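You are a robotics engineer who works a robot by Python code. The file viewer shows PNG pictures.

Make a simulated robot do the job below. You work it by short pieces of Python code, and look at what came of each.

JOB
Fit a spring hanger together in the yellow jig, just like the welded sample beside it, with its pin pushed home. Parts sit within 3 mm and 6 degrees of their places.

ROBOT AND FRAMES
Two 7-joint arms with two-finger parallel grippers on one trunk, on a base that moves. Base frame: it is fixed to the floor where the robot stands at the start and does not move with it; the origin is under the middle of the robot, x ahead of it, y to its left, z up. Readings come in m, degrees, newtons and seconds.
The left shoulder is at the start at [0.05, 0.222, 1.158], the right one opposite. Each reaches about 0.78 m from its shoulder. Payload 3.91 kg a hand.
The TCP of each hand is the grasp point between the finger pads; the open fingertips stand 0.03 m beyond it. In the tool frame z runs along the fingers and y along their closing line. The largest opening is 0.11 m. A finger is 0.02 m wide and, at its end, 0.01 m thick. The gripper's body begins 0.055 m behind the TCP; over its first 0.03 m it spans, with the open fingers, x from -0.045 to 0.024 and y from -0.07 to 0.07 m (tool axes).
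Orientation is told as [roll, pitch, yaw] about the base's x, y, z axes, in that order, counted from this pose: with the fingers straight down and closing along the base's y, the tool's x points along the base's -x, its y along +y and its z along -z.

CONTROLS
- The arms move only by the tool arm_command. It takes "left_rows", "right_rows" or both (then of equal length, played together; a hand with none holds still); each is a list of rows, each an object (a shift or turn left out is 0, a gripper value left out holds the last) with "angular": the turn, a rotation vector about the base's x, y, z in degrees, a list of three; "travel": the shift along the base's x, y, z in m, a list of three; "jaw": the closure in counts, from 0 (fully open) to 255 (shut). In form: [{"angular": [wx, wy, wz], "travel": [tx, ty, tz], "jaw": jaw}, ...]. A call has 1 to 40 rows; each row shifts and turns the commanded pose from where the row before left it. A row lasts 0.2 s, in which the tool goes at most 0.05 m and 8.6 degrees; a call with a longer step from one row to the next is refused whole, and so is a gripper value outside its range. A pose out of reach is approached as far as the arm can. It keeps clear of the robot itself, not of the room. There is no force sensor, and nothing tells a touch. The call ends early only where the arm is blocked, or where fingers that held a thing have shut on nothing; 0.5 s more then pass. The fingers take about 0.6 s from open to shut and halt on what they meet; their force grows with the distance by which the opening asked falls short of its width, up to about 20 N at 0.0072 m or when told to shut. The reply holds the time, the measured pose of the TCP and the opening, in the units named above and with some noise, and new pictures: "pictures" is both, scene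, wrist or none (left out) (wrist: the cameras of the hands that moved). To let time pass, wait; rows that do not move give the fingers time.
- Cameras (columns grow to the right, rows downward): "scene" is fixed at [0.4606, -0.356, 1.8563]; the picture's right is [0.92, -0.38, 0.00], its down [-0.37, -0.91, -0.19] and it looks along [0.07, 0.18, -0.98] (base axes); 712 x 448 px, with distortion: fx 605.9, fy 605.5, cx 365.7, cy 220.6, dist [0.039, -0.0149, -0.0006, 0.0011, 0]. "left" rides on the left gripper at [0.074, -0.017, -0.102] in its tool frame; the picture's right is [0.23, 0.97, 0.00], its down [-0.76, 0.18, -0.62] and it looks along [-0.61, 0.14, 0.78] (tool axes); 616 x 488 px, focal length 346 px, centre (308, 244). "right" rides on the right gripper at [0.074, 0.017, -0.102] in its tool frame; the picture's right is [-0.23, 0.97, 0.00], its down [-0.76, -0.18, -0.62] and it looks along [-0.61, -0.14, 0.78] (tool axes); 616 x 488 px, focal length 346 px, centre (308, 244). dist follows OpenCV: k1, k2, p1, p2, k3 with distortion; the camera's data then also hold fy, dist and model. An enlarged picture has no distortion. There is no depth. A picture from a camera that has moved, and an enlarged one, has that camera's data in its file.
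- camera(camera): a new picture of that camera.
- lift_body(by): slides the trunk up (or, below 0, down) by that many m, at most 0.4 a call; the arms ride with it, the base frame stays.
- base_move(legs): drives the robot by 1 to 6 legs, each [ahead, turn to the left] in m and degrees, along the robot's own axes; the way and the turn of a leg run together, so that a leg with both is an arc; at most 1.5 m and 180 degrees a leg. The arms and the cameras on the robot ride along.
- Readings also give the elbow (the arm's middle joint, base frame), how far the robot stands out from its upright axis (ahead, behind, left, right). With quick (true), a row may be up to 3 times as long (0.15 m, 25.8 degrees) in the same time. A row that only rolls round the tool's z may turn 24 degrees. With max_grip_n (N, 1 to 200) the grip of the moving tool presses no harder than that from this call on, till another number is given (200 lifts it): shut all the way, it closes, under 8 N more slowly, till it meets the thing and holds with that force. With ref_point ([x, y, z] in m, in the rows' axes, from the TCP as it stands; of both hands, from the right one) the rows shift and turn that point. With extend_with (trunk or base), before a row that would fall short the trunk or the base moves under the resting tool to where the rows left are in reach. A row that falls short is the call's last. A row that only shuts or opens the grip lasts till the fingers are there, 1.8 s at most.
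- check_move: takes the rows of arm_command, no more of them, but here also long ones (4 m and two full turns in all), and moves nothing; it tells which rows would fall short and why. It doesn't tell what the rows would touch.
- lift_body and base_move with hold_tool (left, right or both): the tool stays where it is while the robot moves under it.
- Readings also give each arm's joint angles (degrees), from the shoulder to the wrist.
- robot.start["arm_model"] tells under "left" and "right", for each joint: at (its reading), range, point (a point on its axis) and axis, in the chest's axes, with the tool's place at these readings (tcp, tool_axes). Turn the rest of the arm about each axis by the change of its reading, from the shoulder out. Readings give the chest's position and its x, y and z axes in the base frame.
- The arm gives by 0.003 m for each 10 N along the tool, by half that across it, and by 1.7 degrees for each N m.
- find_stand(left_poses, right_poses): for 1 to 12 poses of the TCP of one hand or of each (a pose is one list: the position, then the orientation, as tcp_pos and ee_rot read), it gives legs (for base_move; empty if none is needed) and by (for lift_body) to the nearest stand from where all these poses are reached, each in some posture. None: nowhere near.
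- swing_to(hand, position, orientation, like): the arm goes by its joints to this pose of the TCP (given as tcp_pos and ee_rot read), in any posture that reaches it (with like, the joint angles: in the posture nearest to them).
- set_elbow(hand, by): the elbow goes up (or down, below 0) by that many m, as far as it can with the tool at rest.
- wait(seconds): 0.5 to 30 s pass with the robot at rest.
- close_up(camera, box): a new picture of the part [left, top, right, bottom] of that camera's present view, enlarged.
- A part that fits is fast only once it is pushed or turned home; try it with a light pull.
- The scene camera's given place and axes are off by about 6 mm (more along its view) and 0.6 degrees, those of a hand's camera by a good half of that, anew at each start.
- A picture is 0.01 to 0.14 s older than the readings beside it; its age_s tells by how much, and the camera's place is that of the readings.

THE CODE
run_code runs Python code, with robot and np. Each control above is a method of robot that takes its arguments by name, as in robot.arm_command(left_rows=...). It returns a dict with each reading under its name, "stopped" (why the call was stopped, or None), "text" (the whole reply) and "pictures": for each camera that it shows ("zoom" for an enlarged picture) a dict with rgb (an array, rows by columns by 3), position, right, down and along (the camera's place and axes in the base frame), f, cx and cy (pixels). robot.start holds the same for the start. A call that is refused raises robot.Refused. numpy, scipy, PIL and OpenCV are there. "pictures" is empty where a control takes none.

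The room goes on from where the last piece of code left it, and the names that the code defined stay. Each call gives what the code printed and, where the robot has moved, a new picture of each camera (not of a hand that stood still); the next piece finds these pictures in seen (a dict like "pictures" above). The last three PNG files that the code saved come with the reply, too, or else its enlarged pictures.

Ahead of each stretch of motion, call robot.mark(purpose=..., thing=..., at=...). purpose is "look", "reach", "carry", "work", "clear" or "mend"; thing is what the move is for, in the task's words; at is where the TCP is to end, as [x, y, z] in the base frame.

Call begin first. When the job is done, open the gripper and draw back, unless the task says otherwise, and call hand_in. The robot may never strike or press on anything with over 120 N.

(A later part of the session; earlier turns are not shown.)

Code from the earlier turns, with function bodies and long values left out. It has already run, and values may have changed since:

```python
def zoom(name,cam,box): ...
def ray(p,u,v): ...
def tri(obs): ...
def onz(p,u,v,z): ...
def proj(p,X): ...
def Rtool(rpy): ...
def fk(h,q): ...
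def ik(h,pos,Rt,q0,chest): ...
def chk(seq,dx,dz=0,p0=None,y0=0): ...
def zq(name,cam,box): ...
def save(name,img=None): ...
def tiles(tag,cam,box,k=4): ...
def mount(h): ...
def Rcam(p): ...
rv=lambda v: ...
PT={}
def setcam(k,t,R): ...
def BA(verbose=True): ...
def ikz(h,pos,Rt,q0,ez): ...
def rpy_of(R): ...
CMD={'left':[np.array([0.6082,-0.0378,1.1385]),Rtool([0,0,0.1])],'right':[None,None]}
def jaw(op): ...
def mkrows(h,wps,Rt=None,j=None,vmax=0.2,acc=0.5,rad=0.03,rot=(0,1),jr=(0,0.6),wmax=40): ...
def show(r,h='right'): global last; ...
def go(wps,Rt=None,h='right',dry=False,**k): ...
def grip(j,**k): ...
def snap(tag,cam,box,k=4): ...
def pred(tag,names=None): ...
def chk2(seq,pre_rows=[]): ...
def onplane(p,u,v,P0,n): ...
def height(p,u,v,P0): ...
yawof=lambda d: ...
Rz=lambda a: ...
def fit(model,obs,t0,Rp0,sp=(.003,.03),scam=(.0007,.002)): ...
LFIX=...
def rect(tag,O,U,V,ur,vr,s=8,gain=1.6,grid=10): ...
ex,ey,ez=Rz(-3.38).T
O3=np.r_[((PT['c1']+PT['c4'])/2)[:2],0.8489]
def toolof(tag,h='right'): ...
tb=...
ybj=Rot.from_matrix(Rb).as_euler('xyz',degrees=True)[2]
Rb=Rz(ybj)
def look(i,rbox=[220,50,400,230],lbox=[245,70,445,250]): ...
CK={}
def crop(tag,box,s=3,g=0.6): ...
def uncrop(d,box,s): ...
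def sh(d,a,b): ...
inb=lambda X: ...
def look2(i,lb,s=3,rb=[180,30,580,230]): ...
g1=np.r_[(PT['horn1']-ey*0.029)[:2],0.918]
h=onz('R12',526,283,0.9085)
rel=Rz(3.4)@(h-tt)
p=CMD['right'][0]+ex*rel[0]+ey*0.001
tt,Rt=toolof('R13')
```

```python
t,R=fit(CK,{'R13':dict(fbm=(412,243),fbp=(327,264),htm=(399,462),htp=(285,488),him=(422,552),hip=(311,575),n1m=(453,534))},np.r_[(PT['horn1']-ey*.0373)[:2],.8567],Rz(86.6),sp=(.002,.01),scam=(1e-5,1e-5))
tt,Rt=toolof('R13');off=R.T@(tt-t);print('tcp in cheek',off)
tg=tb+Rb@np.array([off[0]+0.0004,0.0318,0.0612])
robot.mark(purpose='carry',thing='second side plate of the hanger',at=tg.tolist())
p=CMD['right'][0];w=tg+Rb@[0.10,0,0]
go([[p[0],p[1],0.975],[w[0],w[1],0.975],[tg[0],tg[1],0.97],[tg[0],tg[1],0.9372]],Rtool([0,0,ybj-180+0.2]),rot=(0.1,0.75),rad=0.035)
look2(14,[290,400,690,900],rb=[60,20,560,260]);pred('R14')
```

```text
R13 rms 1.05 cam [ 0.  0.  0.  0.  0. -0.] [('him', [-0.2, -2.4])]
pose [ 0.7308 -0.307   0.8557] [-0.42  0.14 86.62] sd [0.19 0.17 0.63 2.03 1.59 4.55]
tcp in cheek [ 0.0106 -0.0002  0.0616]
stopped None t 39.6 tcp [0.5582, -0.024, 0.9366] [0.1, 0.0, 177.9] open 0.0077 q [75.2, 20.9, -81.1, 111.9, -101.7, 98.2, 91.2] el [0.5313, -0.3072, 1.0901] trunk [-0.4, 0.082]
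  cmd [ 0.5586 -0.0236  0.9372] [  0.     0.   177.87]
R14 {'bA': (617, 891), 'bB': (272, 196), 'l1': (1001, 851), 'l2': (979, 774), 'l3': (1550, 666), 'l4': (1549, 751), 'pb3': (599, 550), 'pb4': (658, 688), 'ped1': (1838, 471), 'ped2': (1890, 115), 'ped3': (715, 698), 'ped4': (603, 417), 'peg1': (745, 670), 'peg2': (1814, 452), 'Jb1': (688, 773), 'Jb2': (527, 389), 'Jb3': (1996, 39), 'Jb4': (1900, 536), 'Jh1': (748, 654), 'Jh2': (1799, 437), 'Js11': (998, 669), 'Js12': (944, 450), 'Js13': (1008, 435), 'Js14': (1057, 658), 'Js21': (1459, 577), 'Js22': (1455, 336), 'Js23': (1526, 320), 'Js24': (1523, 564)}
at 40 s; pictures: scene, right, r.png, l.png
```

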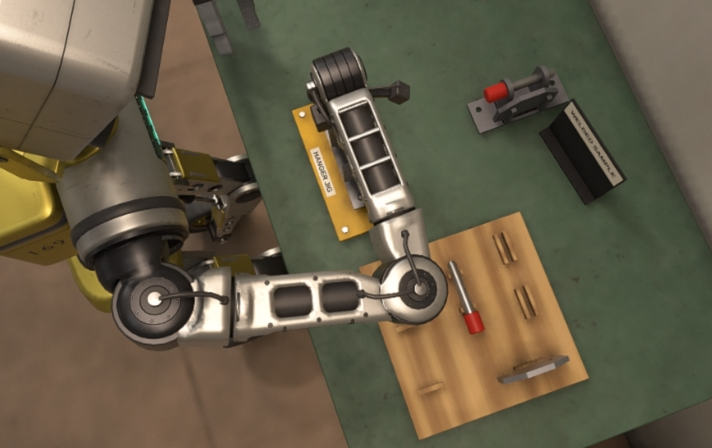

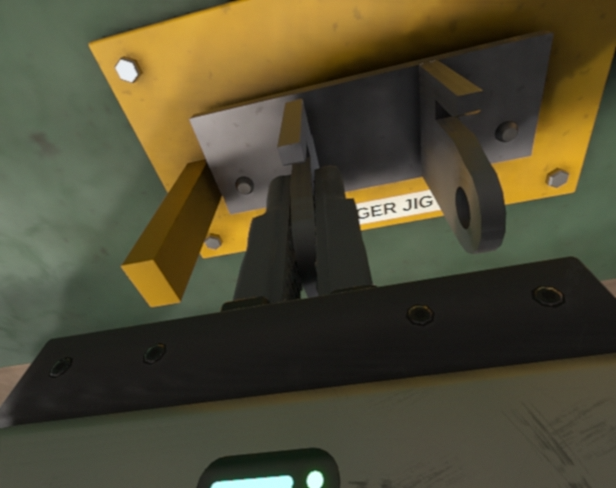

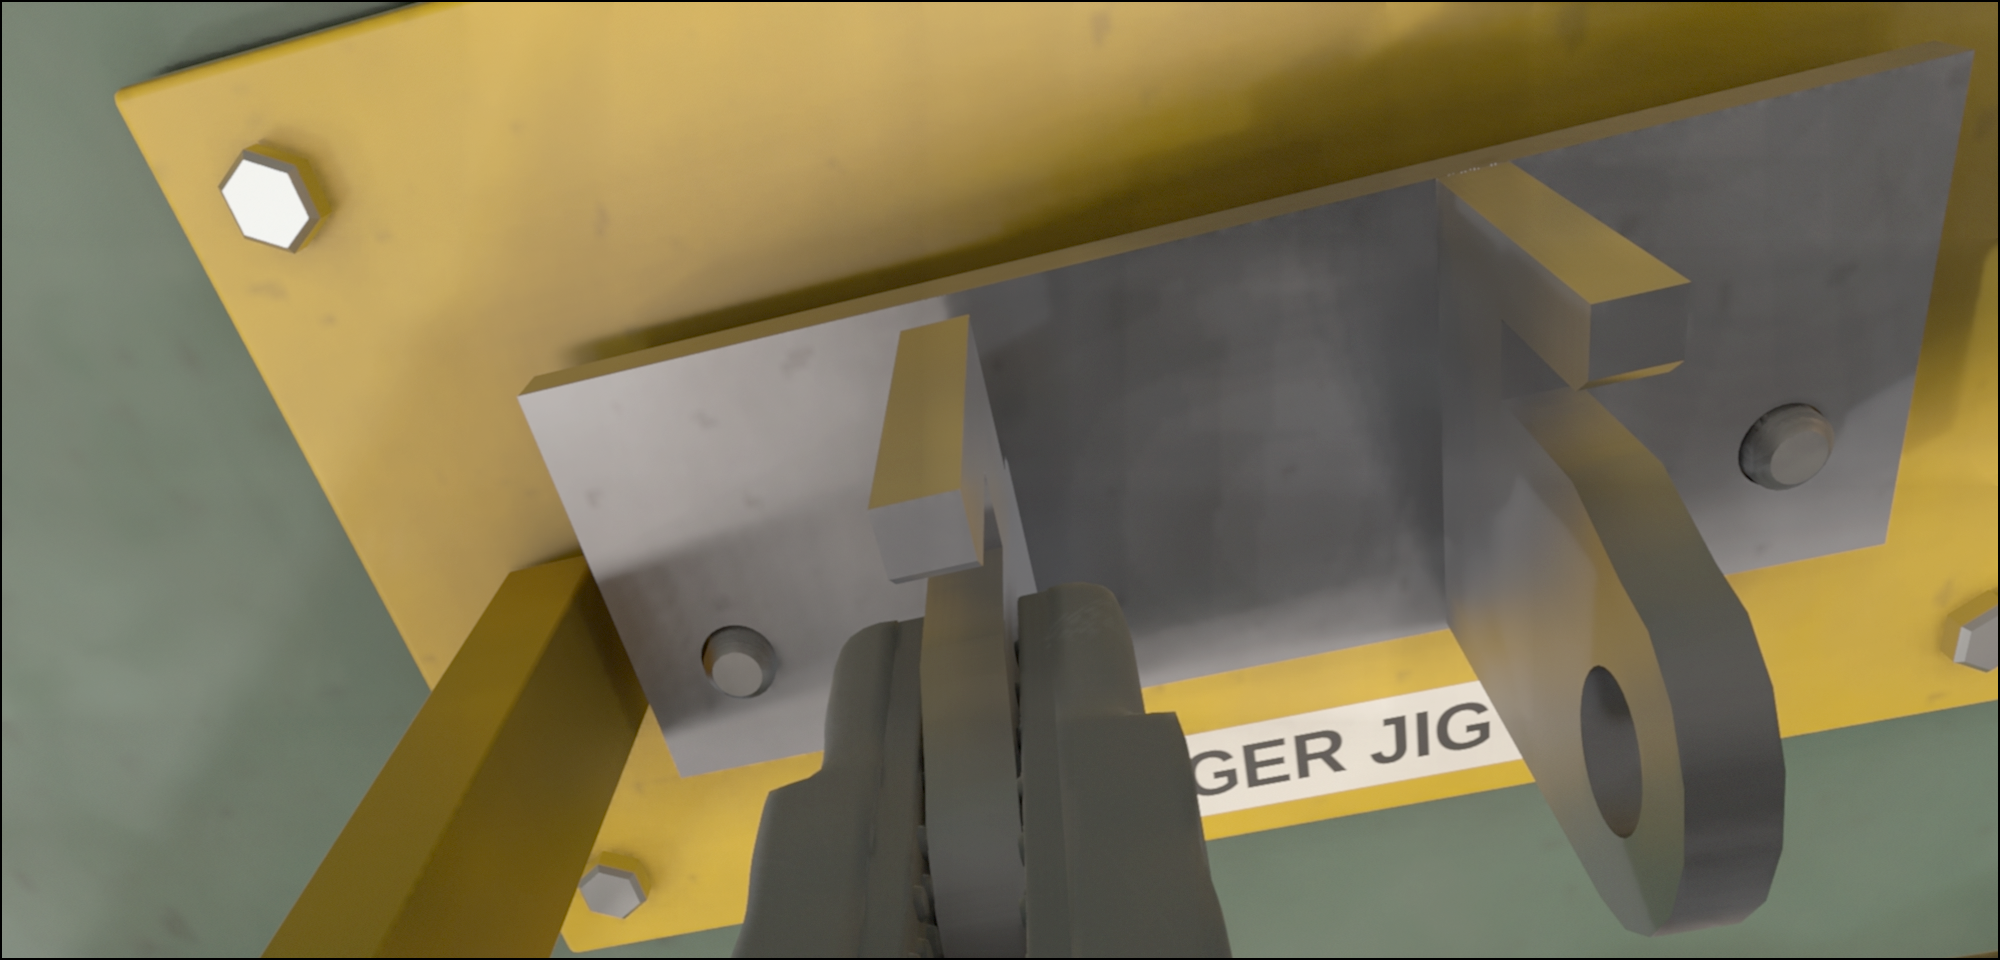

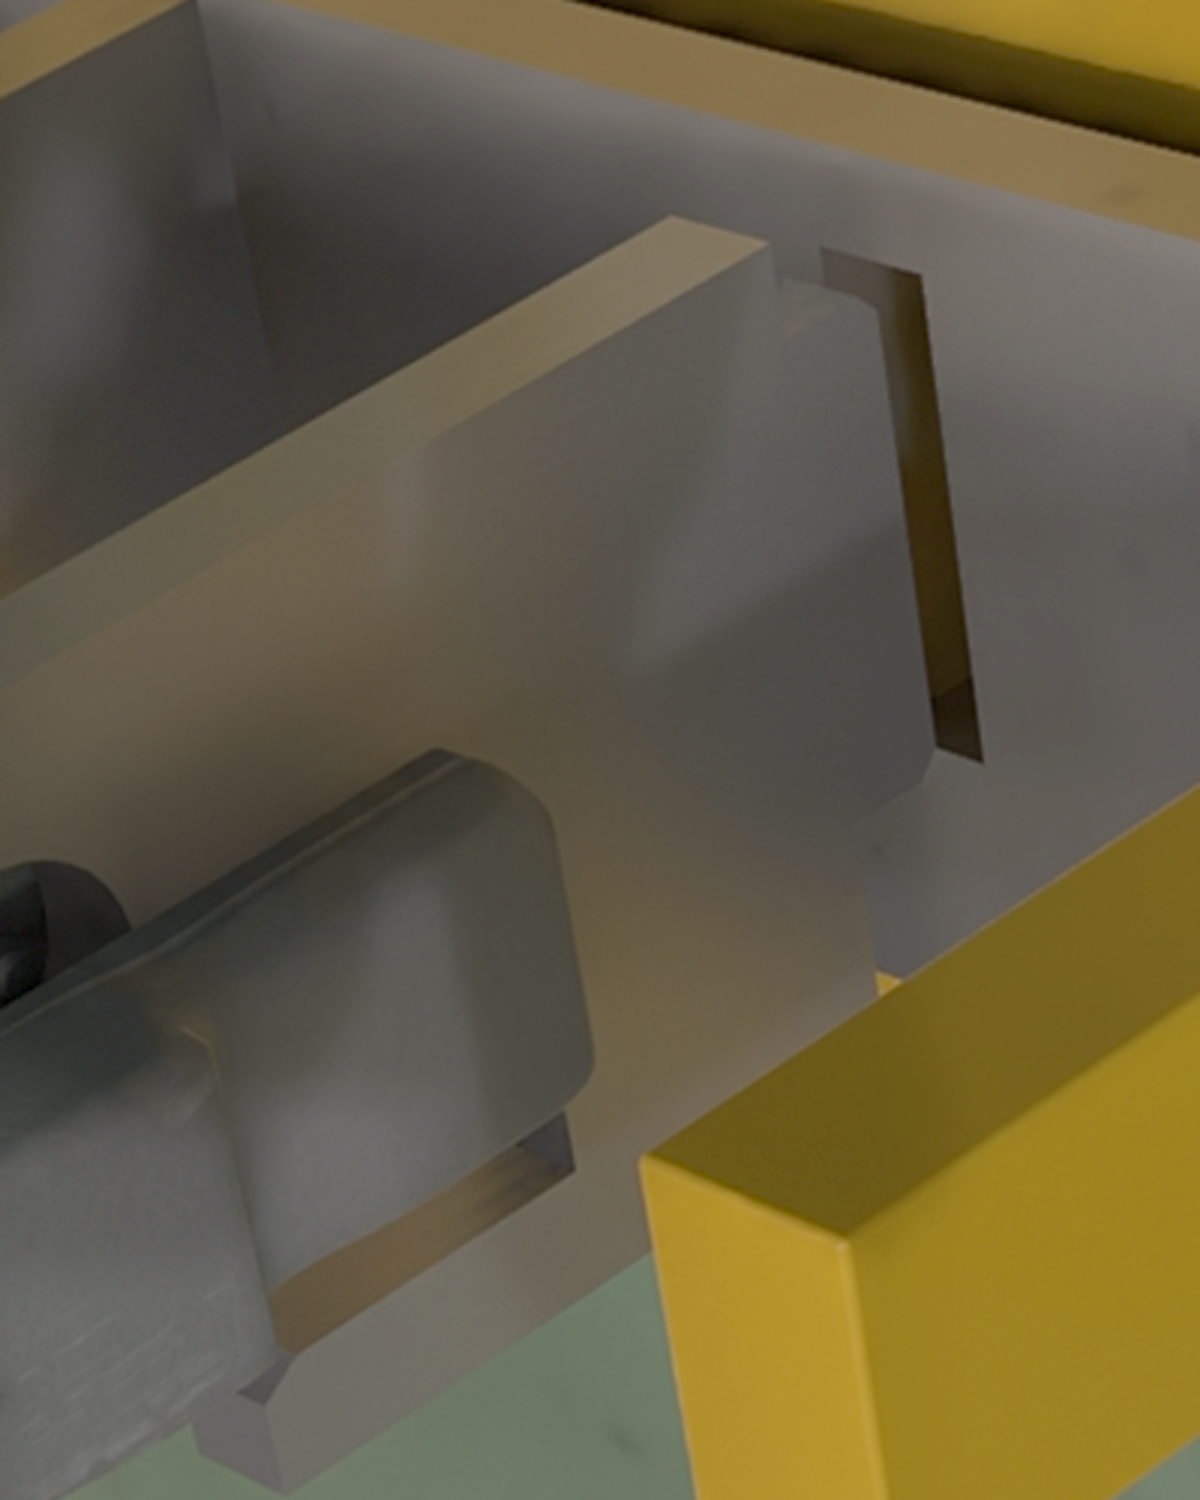

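```python
CK['tcp']=np.array([-8.9,4,-7.4])/1000;CK['tdp']=np.array([19.8,4,-7.4])/1000
oL=uncrop(dict(bbp=(769,242),bbm=(671,214),n2p=(576,1170),htp=(286,1494),hip=(266,1403),htm=(201,1455),tcp=(878,311),tdp=(935,747),Js11=(922,274),Js12=(984,764),Js14=(820,246)),[290,400],3)
oL.update(sh(LFIX,.6,-.6))
R14H=dict(fbm=(969,315),fbp=(901,331),htm=(959,489),htp=(868,510),him=(978,561),hip=(889,580))
oR=dict(R14H,Jb1=(681,778),Jb2=(518,397),Jb3=(1974,51),Jb4=(1886,543),bA=(609,894),bB=(265,204),peg1=(736,676),peg2=(1799,459))
t,R=fit(CK,{'L14':oL,'R14':oR},tb+Rb@[0,.0318,.01],Rb);print(inb(t))
for n in('tcp','tdp'):print(n,inb(t+R@CK[n]))
for u,v in((969,315),(901,331)): print('fb',inb(onz('R14',u,v,t[2])))
for u,v in((1006,460),(1036,590)): print('tab m',inb(onz('R14',u,v,t[2]-.0074)))
for u,v in((1438,179),(1512,162)): print('other fb',inb(onz('R14',u,v,tb[2])))
for u,v in((1591,304),(1691,281)): print('other ht',inb(onz('R14',u,v,tb[2]+.052)))
tt,Rt=toolof('R14');print(tt,rpy_of(Rt))
```

```text
L14 rms 0.63 cam [-0.1  0.1 -0.   1.7  0.2  0.9] []
R14 rms 0.88 cam [ 0.5 -1.2  0.4 -1.7 -0.9  0.9] [('Jb3', [2.2, -0.3])]
pose [ 0.5477 -0.0242  0.8754] [-0.03  0.03 -2.17] sd [0.08 0.15 0.13 2.06 2.15 3.69]
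[ 0.18 30.77 10.19]
tcp [-8.74 34.74  2.79]
tdp [19.96 34.82  2.78]
fb [40.64 26.88 10.19]
fb [40.64 34.82 10.19]
tab m [20.74 26.86  2.79]
tab m [ 2.59 26.71  2.79]
other fb [ 40.7  -27.66   0.  ]
other fb [ 40.63 -35.84   0.  ]
other ht [ 40.97 -27.22  52.  ]
other ht [ 41.03 -35.24  52.  ]
[ 0.5581 -0.0247  0.9366] [  0.003    0.0737 177.9339]
at 40 s; pictures: none, as the robot has not moved
```

```python
robot.mark(purpose='work',thing='second side plate of the hanger',at=tg.tolist())
p=CMD['right'][0]
go([p+Rb@[.0003,.0007,-.0035],p+Rb@[.0003,.0017,-.005]],vmax=0.006,rad=0.001)
look2(15,[290,400,690,900],rb=[60,20,560,260])
```

```text
stopped None t 41.4 tcp [0.5586, -0.0227, 0.9344] [0.1, 0.0, 177.9] open 0.0077 q [74.9, 20.7, -81.5, 111.4, -102.2, 97.9, 90.9] el [0.5322, -0.3083, 1.0877] trunk [-0.4, 0.082]
  cmd [ 0.5589 -0.0219  0.9322] [  0.     0.   177.87]
at 41 s; pictures: scene, right, r.png, l.png
```

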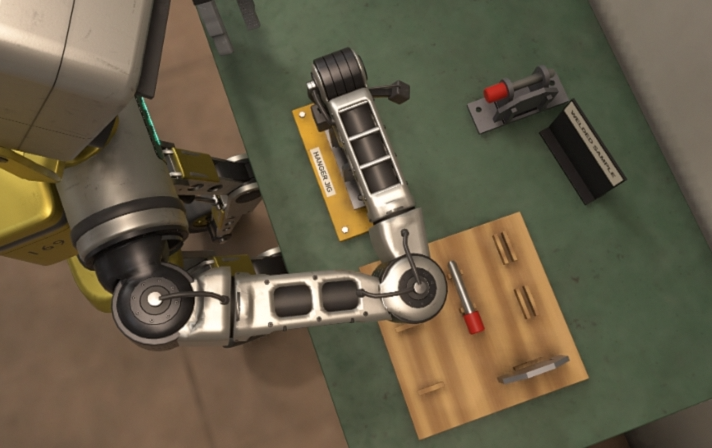

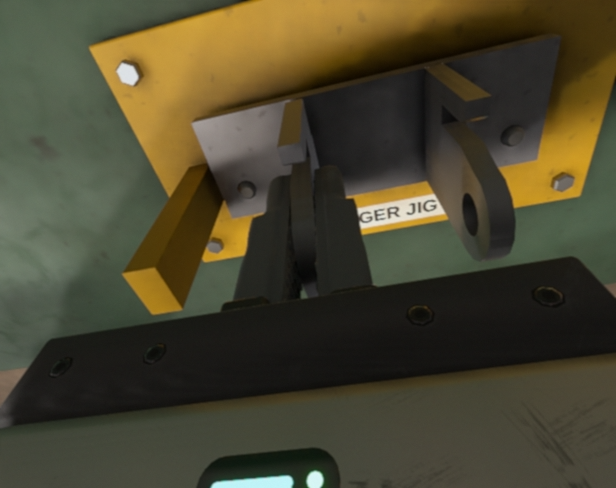

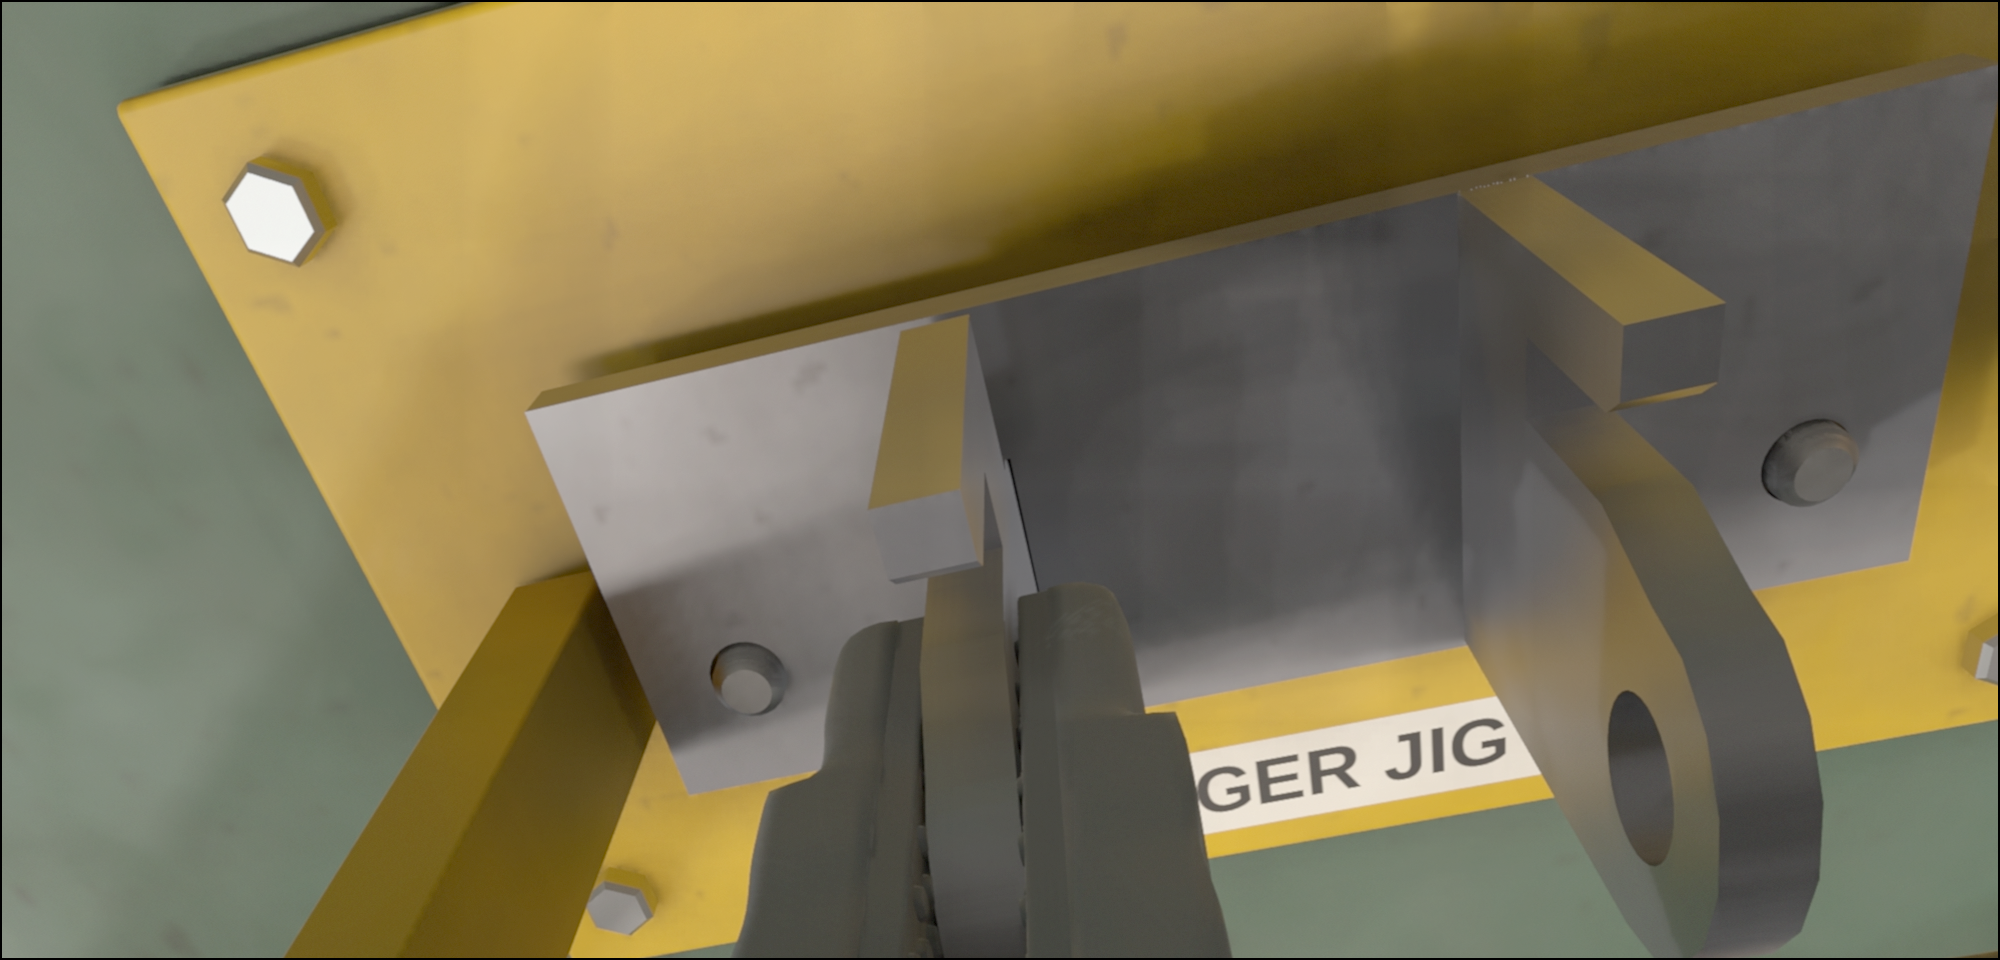

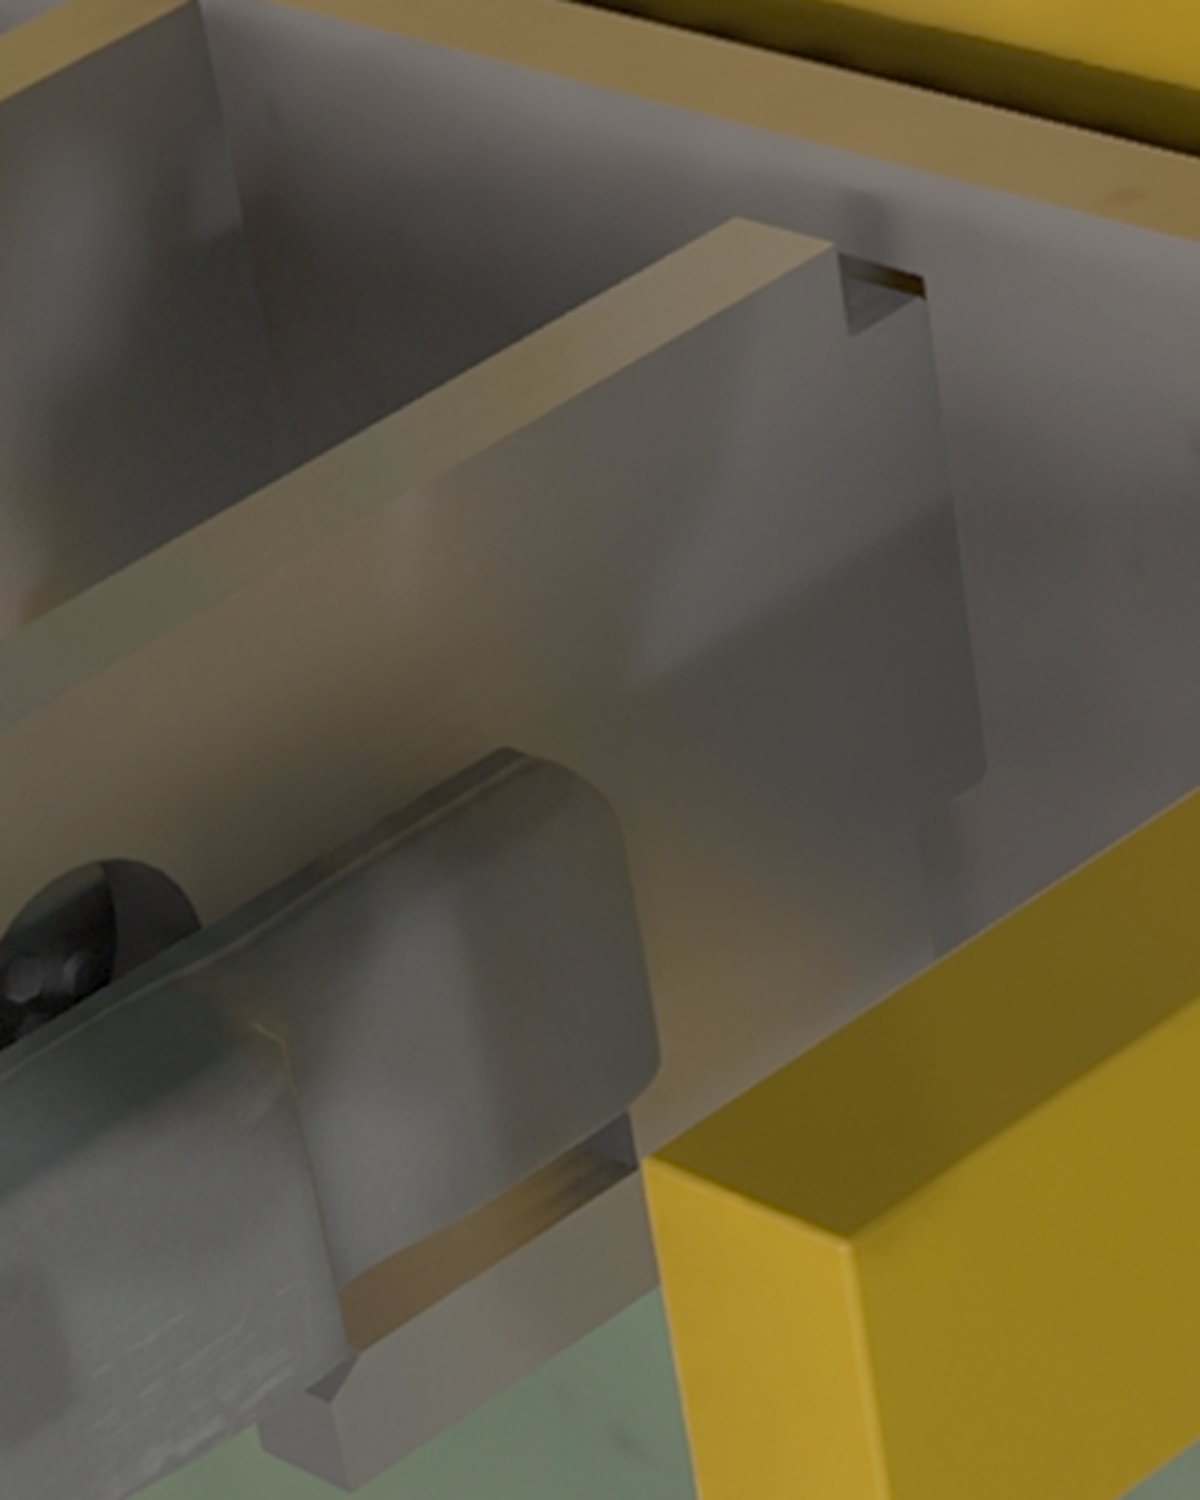

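```python
oL=uncrop(dict(bbp=(835,243),bbm=(737,216),n2p=(638,1168),htp=(351,1492),hip=(332,1401),htm=(264,1451),Js11=(923,275)),[290,400],3)
oL.update(sh(LFIX,1.1,0))
oR=dict(R14H,Jb1=(690,795),Jb2=(526,412),Jb4=(1909,560),bA=(617,911),bB=(270,217),peg1=(746,693),peg2=(1823,476))
t,R=fit(CK,{'L15':oL,'R15':oR},tb+Rb@[0,.0318,.007],Rb);print(inb(t))
for n in('tcp','tdp'):print(n,inb(t+R@CK[n]))
for u,v in((969,315),(901,331)): print('fb',inb(onz('R15',u,v,t[2])))
for u,v in((1006,460),(1036,590)): print('tab m',inb(onz('R15',u,v,t[2]-.0074)))
for u,v in((1010,458),(1040,590)): print('slot m',inb(onz('R15',u,v,tb[2])))
```

```text
L15 rms 0.5 cam [-0.2  0.2 -0.   1.7  0.2  1.2] []
R15 rms 0.75 cam [ 0.9 -1.6  0.3 -0.3  0.1  0. ] []
pose [ 0.5488 -0.0226  0.872 ] [-0.1   0.02 -2.15] sd [0.09 0.15 0.13 2.05 2.16 3.83]
[ 1.29 32.37  6.79]
tcp [-7.63 36.33 -0.61]
tdp [21.07 36.42 -0.62]
fb [41.77 28.51  6.79]
fb [41.77 36.45  6.79]
tab m [21.89 28.47 -0.61]
tab m [ 3.76 28.3  -0.61]
slot m [22.26 27.89  0.  ]
slot m [ 3.93 27.74  0.  ]
at 41 s; pictures: none, as the robot has not moved
```

```python
p=CMD['right'][0]
go([p+Rb@[-.0006,-.0003,-.002],p+Rb@[-.0007,-.0004,-.0083]],vmax=0.012,rad=0.001)
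look2(16,[290,400,690,900],s=2,rb=[160,20,460,220])
```

```text
stopped None t 42.7 tcp [0.557, -0.0235, 0.9269] [0.2, -0.1, 177.9] open 0.0077 q [74.3, 20.6, -82.1, 111.1, -103.0, 97.4, 90.8] el [0.5317, -0.3077, 1.084] trunk [-0.4, 0.082]
  cmd [ 0.5582 -0.0223  0.9239] [  0.     0.   177.87]
at 43 s; pictures: scene, right, r.png, l.png
```

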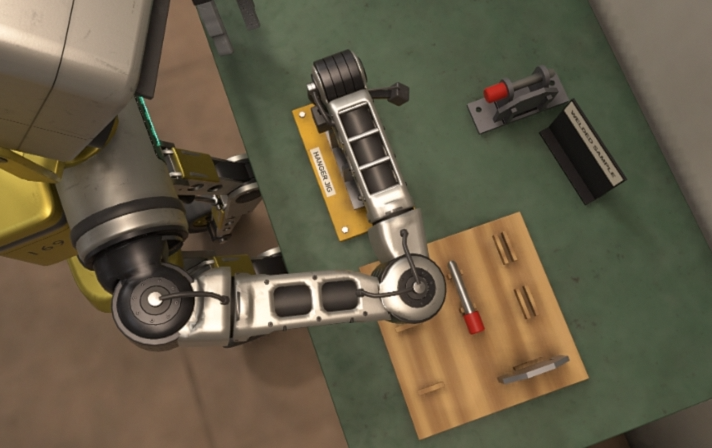

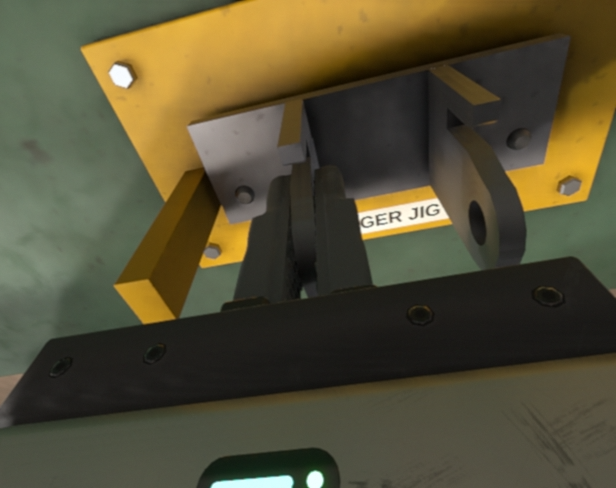

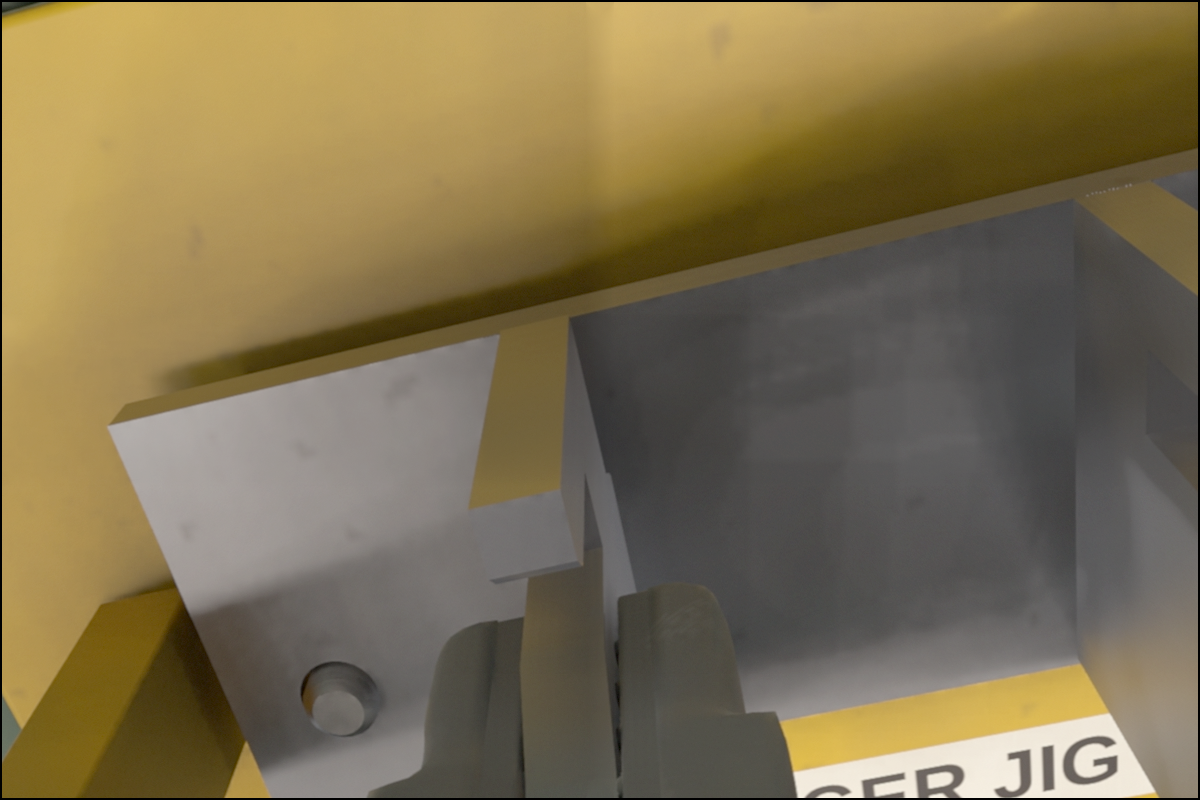

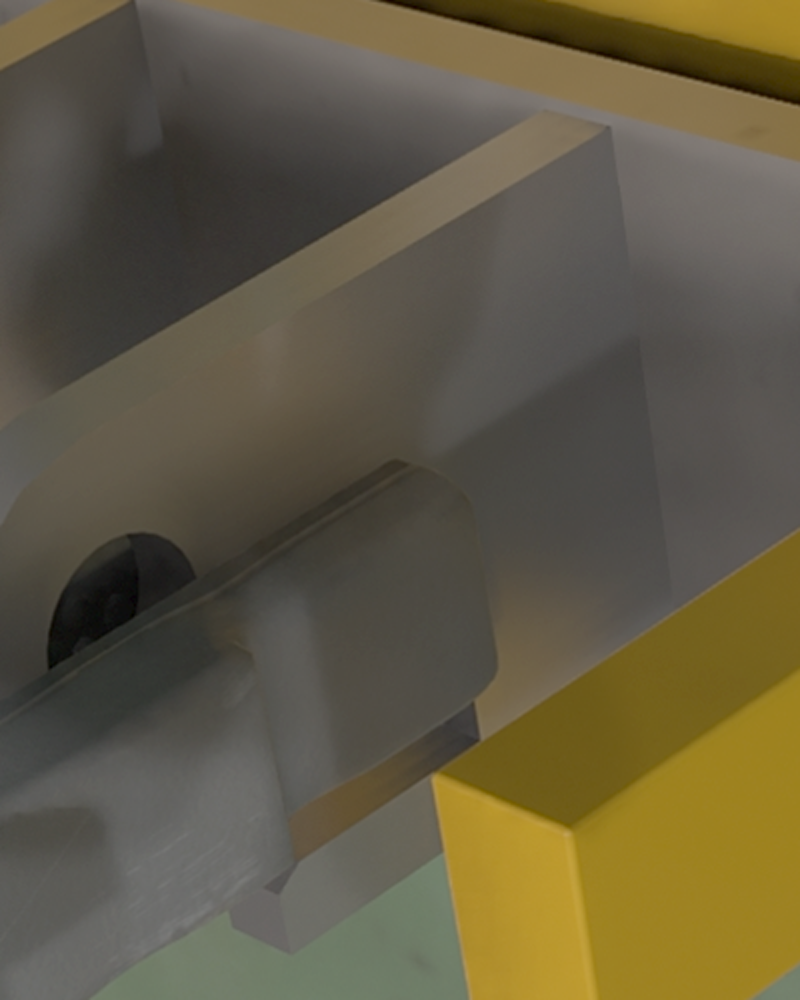

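```python
p=CMD['right'][0]
robot.mark(purpose='clear',thing='second side plate of the hanger',at=[p[0],p[1],0.99])
grip(jaw(0.032))
g3=np.r_[(O3-ey*0.004)[:2],0.917]
robot.mark(purpose='reach',thing='cross plate of the hanger',at=g3.tolist())
go([[p[0],p[1],1.012],[g3[0]-.005,g3[1]+.02,1.0],[g3[0],g3[1],0.966]],Rtool([0,0,-183.4]),rot=(0.19,0.97),rad=0.032)
snap('R17','right',[160,0,616,310],3);save('R17');snap('L17','left',[245,70,445,250],6);save('l',crop('L17',[0,0,1200,1080],1));pred('R17');snap('S17','scene',[290,85,420,240],6);save('S17')
```

```text
stopped None t 43.3 tcp [0.5577, -0.0205, 0.9229] [0.2, 0.0, 178.0] open 0.0318 q [74.1, 20.4, -82.4, 110.8, -103.3, 97.1, 90.7] el [0.5333, -0.3059, 1.084] trunk [-0.4, 0.082]
  cmd [ 0.5582 -0.0223  0.9239] [  0.     0.   177.87]
stopped None t 47.1 tcp [0.685, -0.4865, 0.9666] [0.2, 0.1, 176.6] open 0.0318 q [82.7, 65.8, -79.2, 69.9, -94.3, 92.7, 7.1] el [0.3956, -0.4839, 1.1431] trunk [-0.4, 0.082]
  cmd [ 0.6855 -0.4862  0.966 ] [  0.    0.  176.6]
R17 {'b3': (581, 855), 'c1': (442, 648), 'c2': (487, 636), 'c3': (425, 389), 'c4': (375, 399), 'c5': (474, 703), 'c6': (513, 696), 's23': (423, 928)}
at 47 s; pictures: scene, right, R17.png, l.png, S17.png
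```

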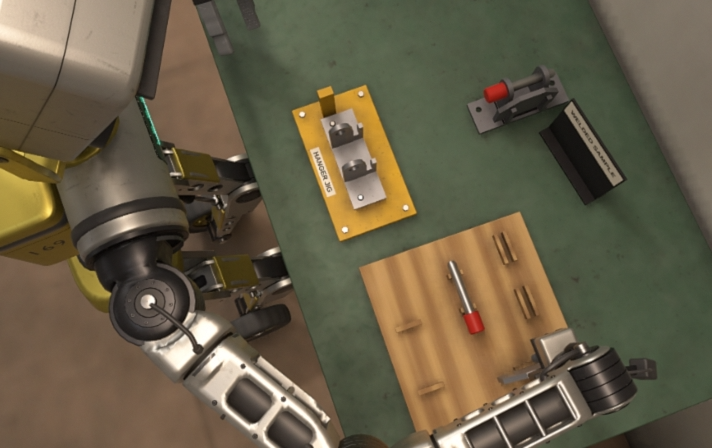

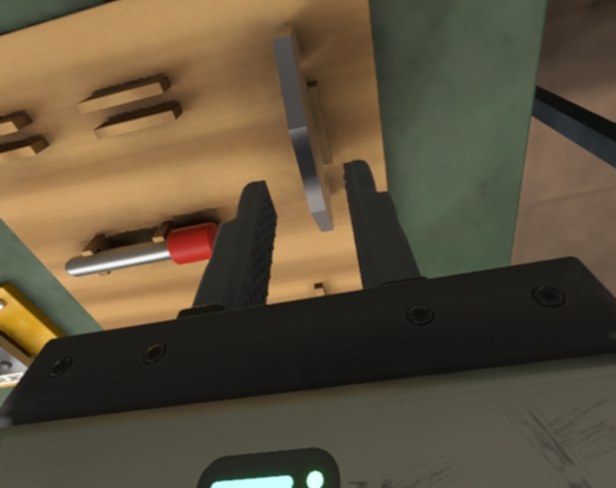

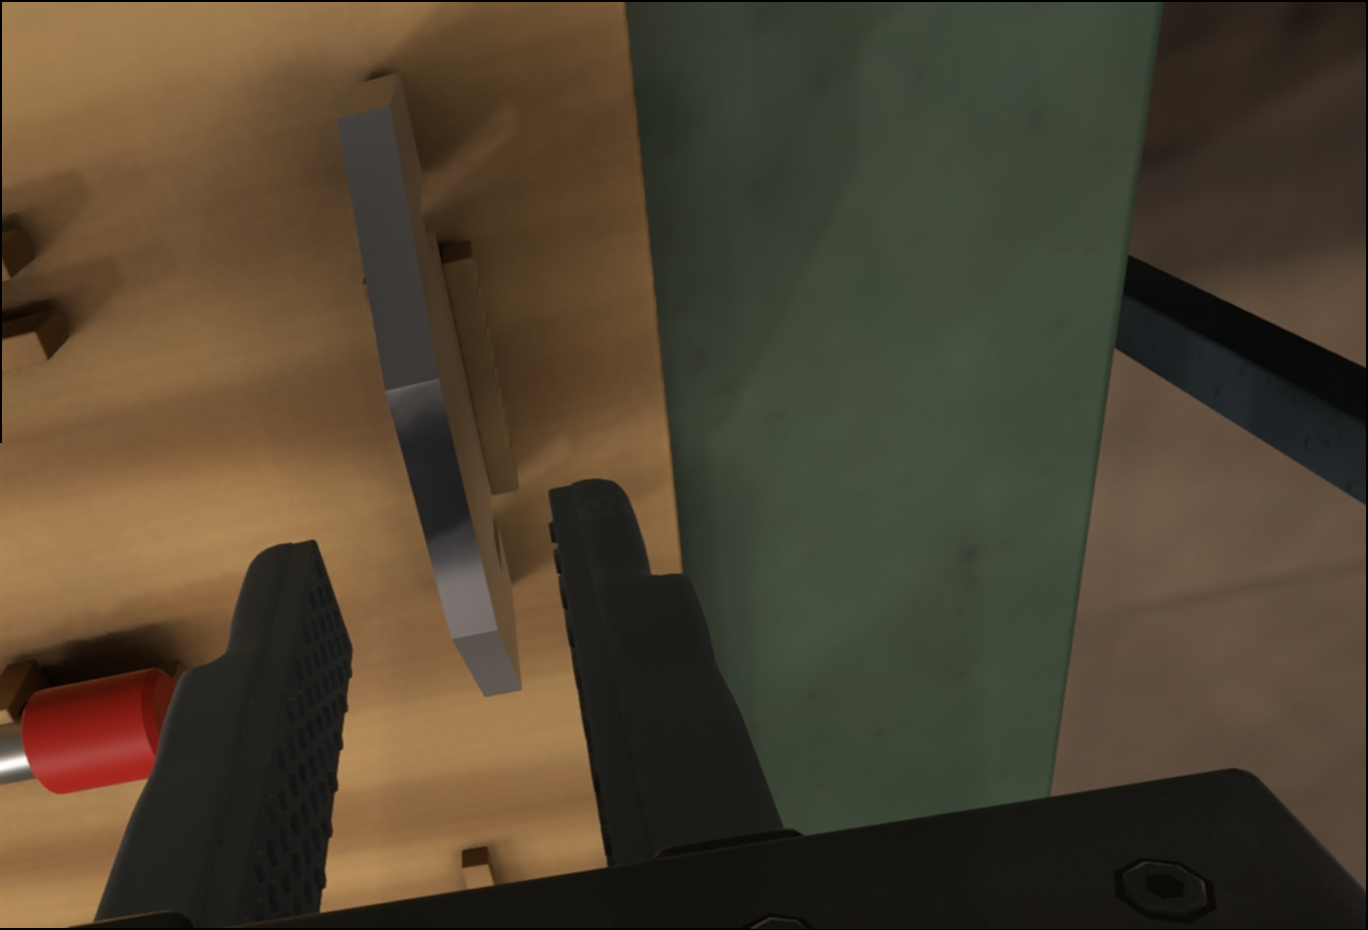

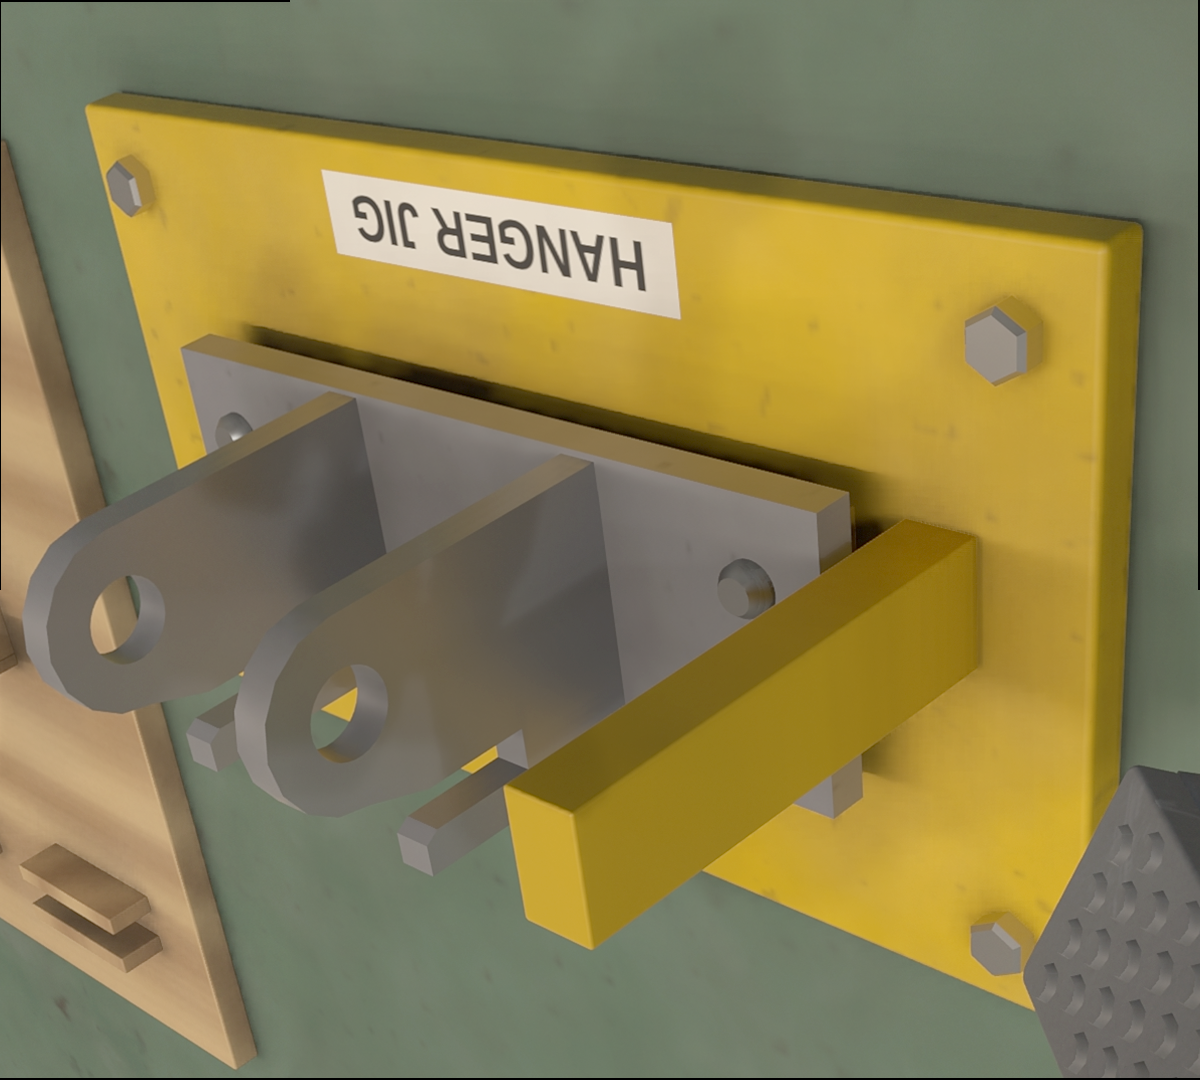

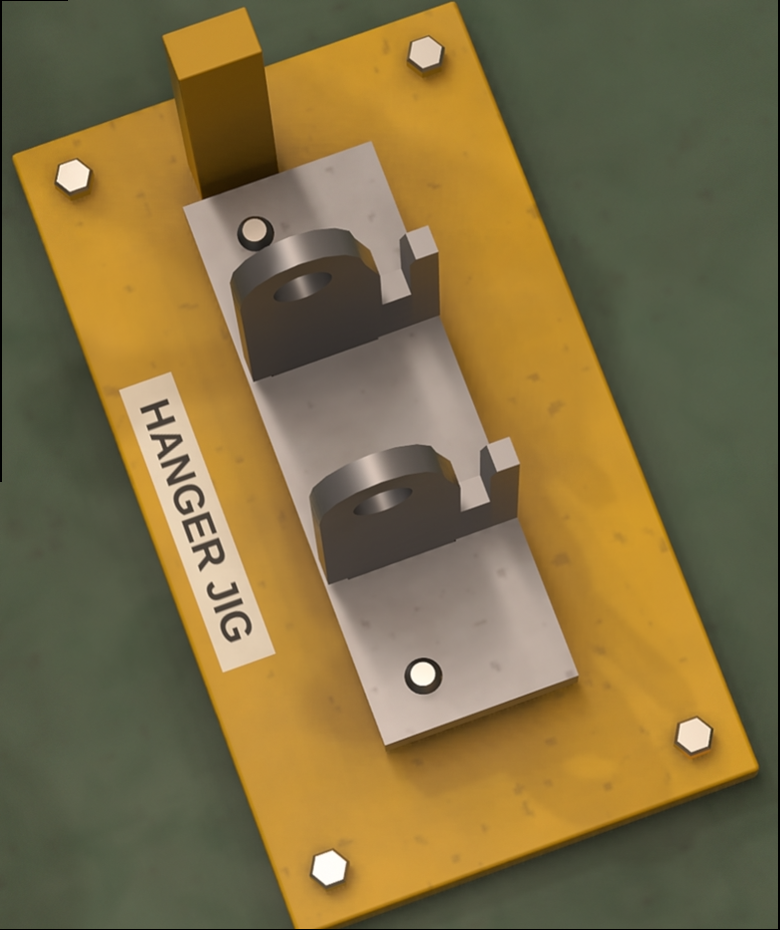

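```python
CR={}
for n,(x,z) in dict(t=(22,69.7),s=(53.8,43.8),b=(53.8,0),i=(27.6,26),o=(36.2,26)).items():
    for e,sx in(('A',1),('B',-1)):
        for f,sy in(('p',1),('m',-1)): CR[n+e+f]=np.array([x*sx,4*sy,z])/1000
t,R=fit(CR,{'R17':dict(tAp=(386,391),tAm=(438,378),tBp=(453,639),tBm=(498,629),sAp=(338,121),sAm=(389,106),sBp=(485,696),sBm=(521,690),bAm=(400,74))},np.r_[g3[:2],.849],Rz(-3.4),sp=(.002,.01),scam=(1e-5,1e-5))
tt,Rt=toolof('R17');rel=t+R@[0,0,.055]-tt;print(tt,rel)
p=CMD['right'][0]+np.r_[rel[:2],0]
go([[p[0]+0.0005,p[1],0.916]],vmax=0.1)
grip(255)
snap('R18','right',[220,0,400,300],4);save('R18',crop('R18',[0,0,900,1200],1));tt,Rt=toolof('R18');print(tt,rpy_of(Rt))
```

```text
R17 rms 0.6 cam [ 0.  0.  0.  0. -0. -0.] []
pose [ 0.685  -0.4878  0.8472] [-0.1   0.13 -3.23] sd [0.14 0.17 0.25 2.9  2.17 1.66]
[ 0.6852 -0.4875  0.9649] [-0.0001 -0.0002 -0.0627]
stopped None t 48.6 tcp [0.6861, -0.4848, 0.9159] [0.3, 0.1, 176.5] open 0.0318 q [77.0, 64.9, -80.4, 68.8, -94.5, 85.9, 7.2] el [0.3993, -0.4833, 1.1272] trunk [-0.4, 0.082]
  cmd [ 0.6859 -0.4863  0.916 ] [  0.    0.  176.6]
stopped None t 49.4 tcp [0.6872, -0.4849, 0.9168] [0.3, 0.1, 176.5] open 0.0078 q [77.0, 64.7, -80.4, 68.4, -94.6, 85.9, 7.1] el [0.3987, -0.4814, 1.1284] trunk [-0.4, 0.082]
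  cmd [ 0.6859 -0.4863  0.916 ] [  0.    0.  176.6]
[ 0.6881 -0.4843  0.916 ] [  0.2538   0.0456 176.4631]
at 49 s; pictures: scene, right, R18.png
```

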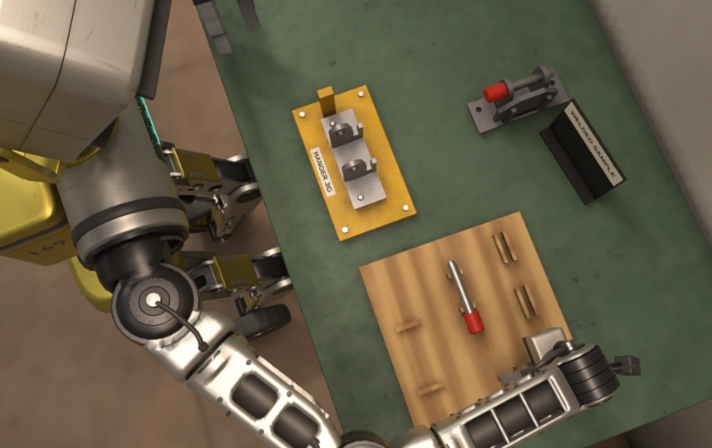

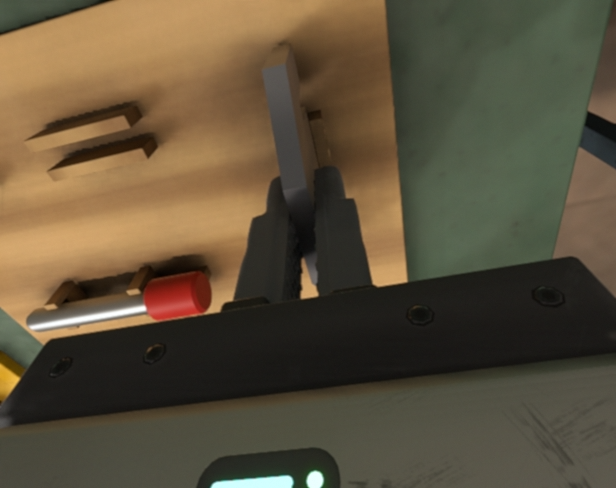

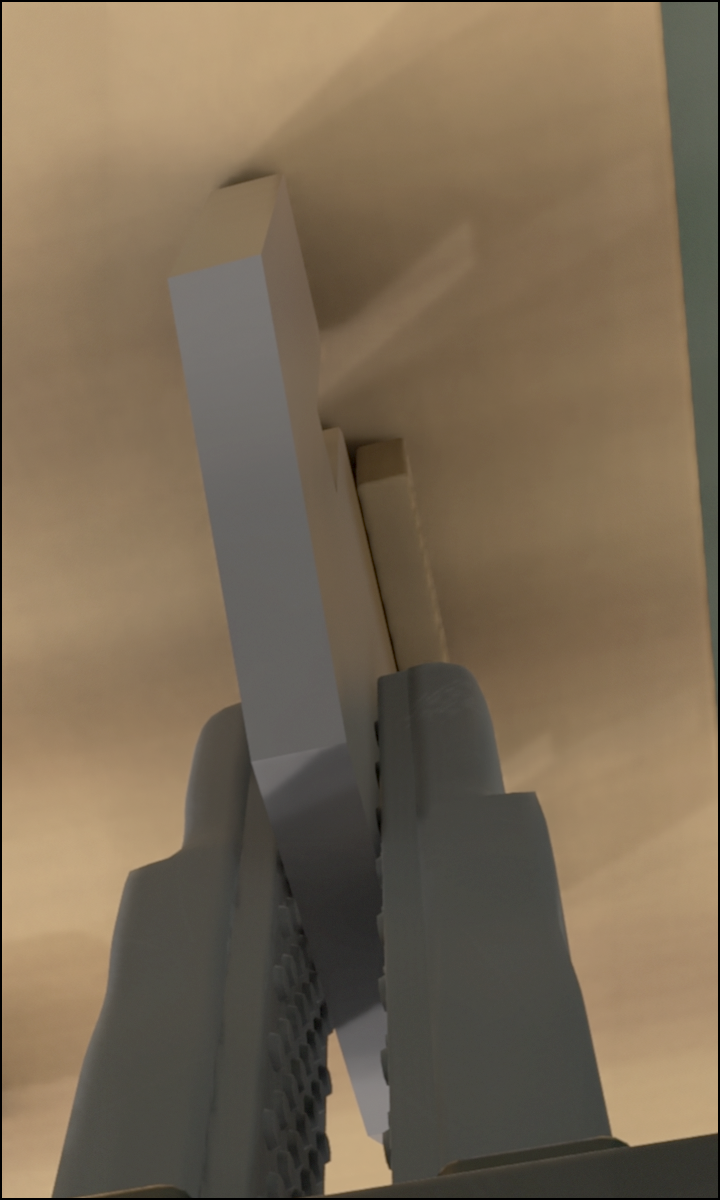

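```python
t,R=fit(CR,{'R18':dict(tAp=(252,764),tAm=(344,741),sAp=(168,279),sAm=(261,254),bAm=(283,172),bAp=(217,190))},np.r_[g3[:2],.849],Rz(-3.4),sp=(.002,.01),scam=(1e-5,1e-5))
tt,Rt=toolof('R18');off=R.T@(tt-t);print('tcp in cross',off)
Rc=Rb@Rz(90);tg=tb+Rb@np.array([0.0282,0.0003,0])+Rc@off
Rg=Rc@R.T@Rt;print(tg,rpy_of(Rg))
robot.mark(purpose='carry',thing='cross plate of the hanger',at=tg.tolist())
p=CMD['right'][0]
go([[p[0],p[1],0.995],[tg[0]+.002,tg[1],1.04],[tg[0],tg[1],tg[2]+0.057]],Rtool([0,0,ybj-90]),rot=(0.1,0.8),rad=0.035)
look2(19,[0,450,700,1080],s=2,rb=[120,0,440,300]);pred('R19')
```

```text
R18 rms 1.52 cam [-0. -0.  0.  0. -0.  0.] [('tAp', [-1.1, -2.2]), ('bAm', [2.6, -0.6]), ('bAp', [-3.0, 0.6])]
pose [ 0.6857 -0.4849  0.8483] [-0.79  0.08 -3.29] sd [0.09 0.33 0.4  3.44 2.26 4.05]
tcp in cross [ 0.0022 -0.0002  0.0677]
[ 0.5747 -0.0536  0.9329] [ -0.5396   0.1235 -92.5808]
stopped None t 53.6 tcp [0.5764, -0.0547, 0.9917] [0.0, -0.2, -92.5] open 0.0078 q [86.3, 26.4, -81.7, 111.8, -90.8, 97.7, -2.2] el [0.531, -0.3353, 1.145] trunk [-0.4, 0.082]
  cmd [ 0.5747 -0.0536  0.9899] [  0.     0.   -92.33]
R19 {'bC': (1036, 932), 'bD': (548, 1022), 'l1': (197, 301), 'l2': (288, 276), 'l3': (482, 759), 'l4': (408, 776), 'ped1': (655, 895), 'ped2': (860, 854), 'peg1': (419, 44), 'peg2': (685, 882), 'Jb3': (904, 892), 'Jb4': (627, 944), 'Jh1': (427, 40), 'Jh2': (688, 870), 'Js11': (447, 318), 'Js12': (651, 265), 'Js13': (666, 324), 'Js14': (466, 375), 'Js21': (575, 690), 'Js22': (748, 653), 'Js23': (759, 695), 'Js24': (588, 731)}
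at 54 s; pictures: scene, right, r.png, l.png
```

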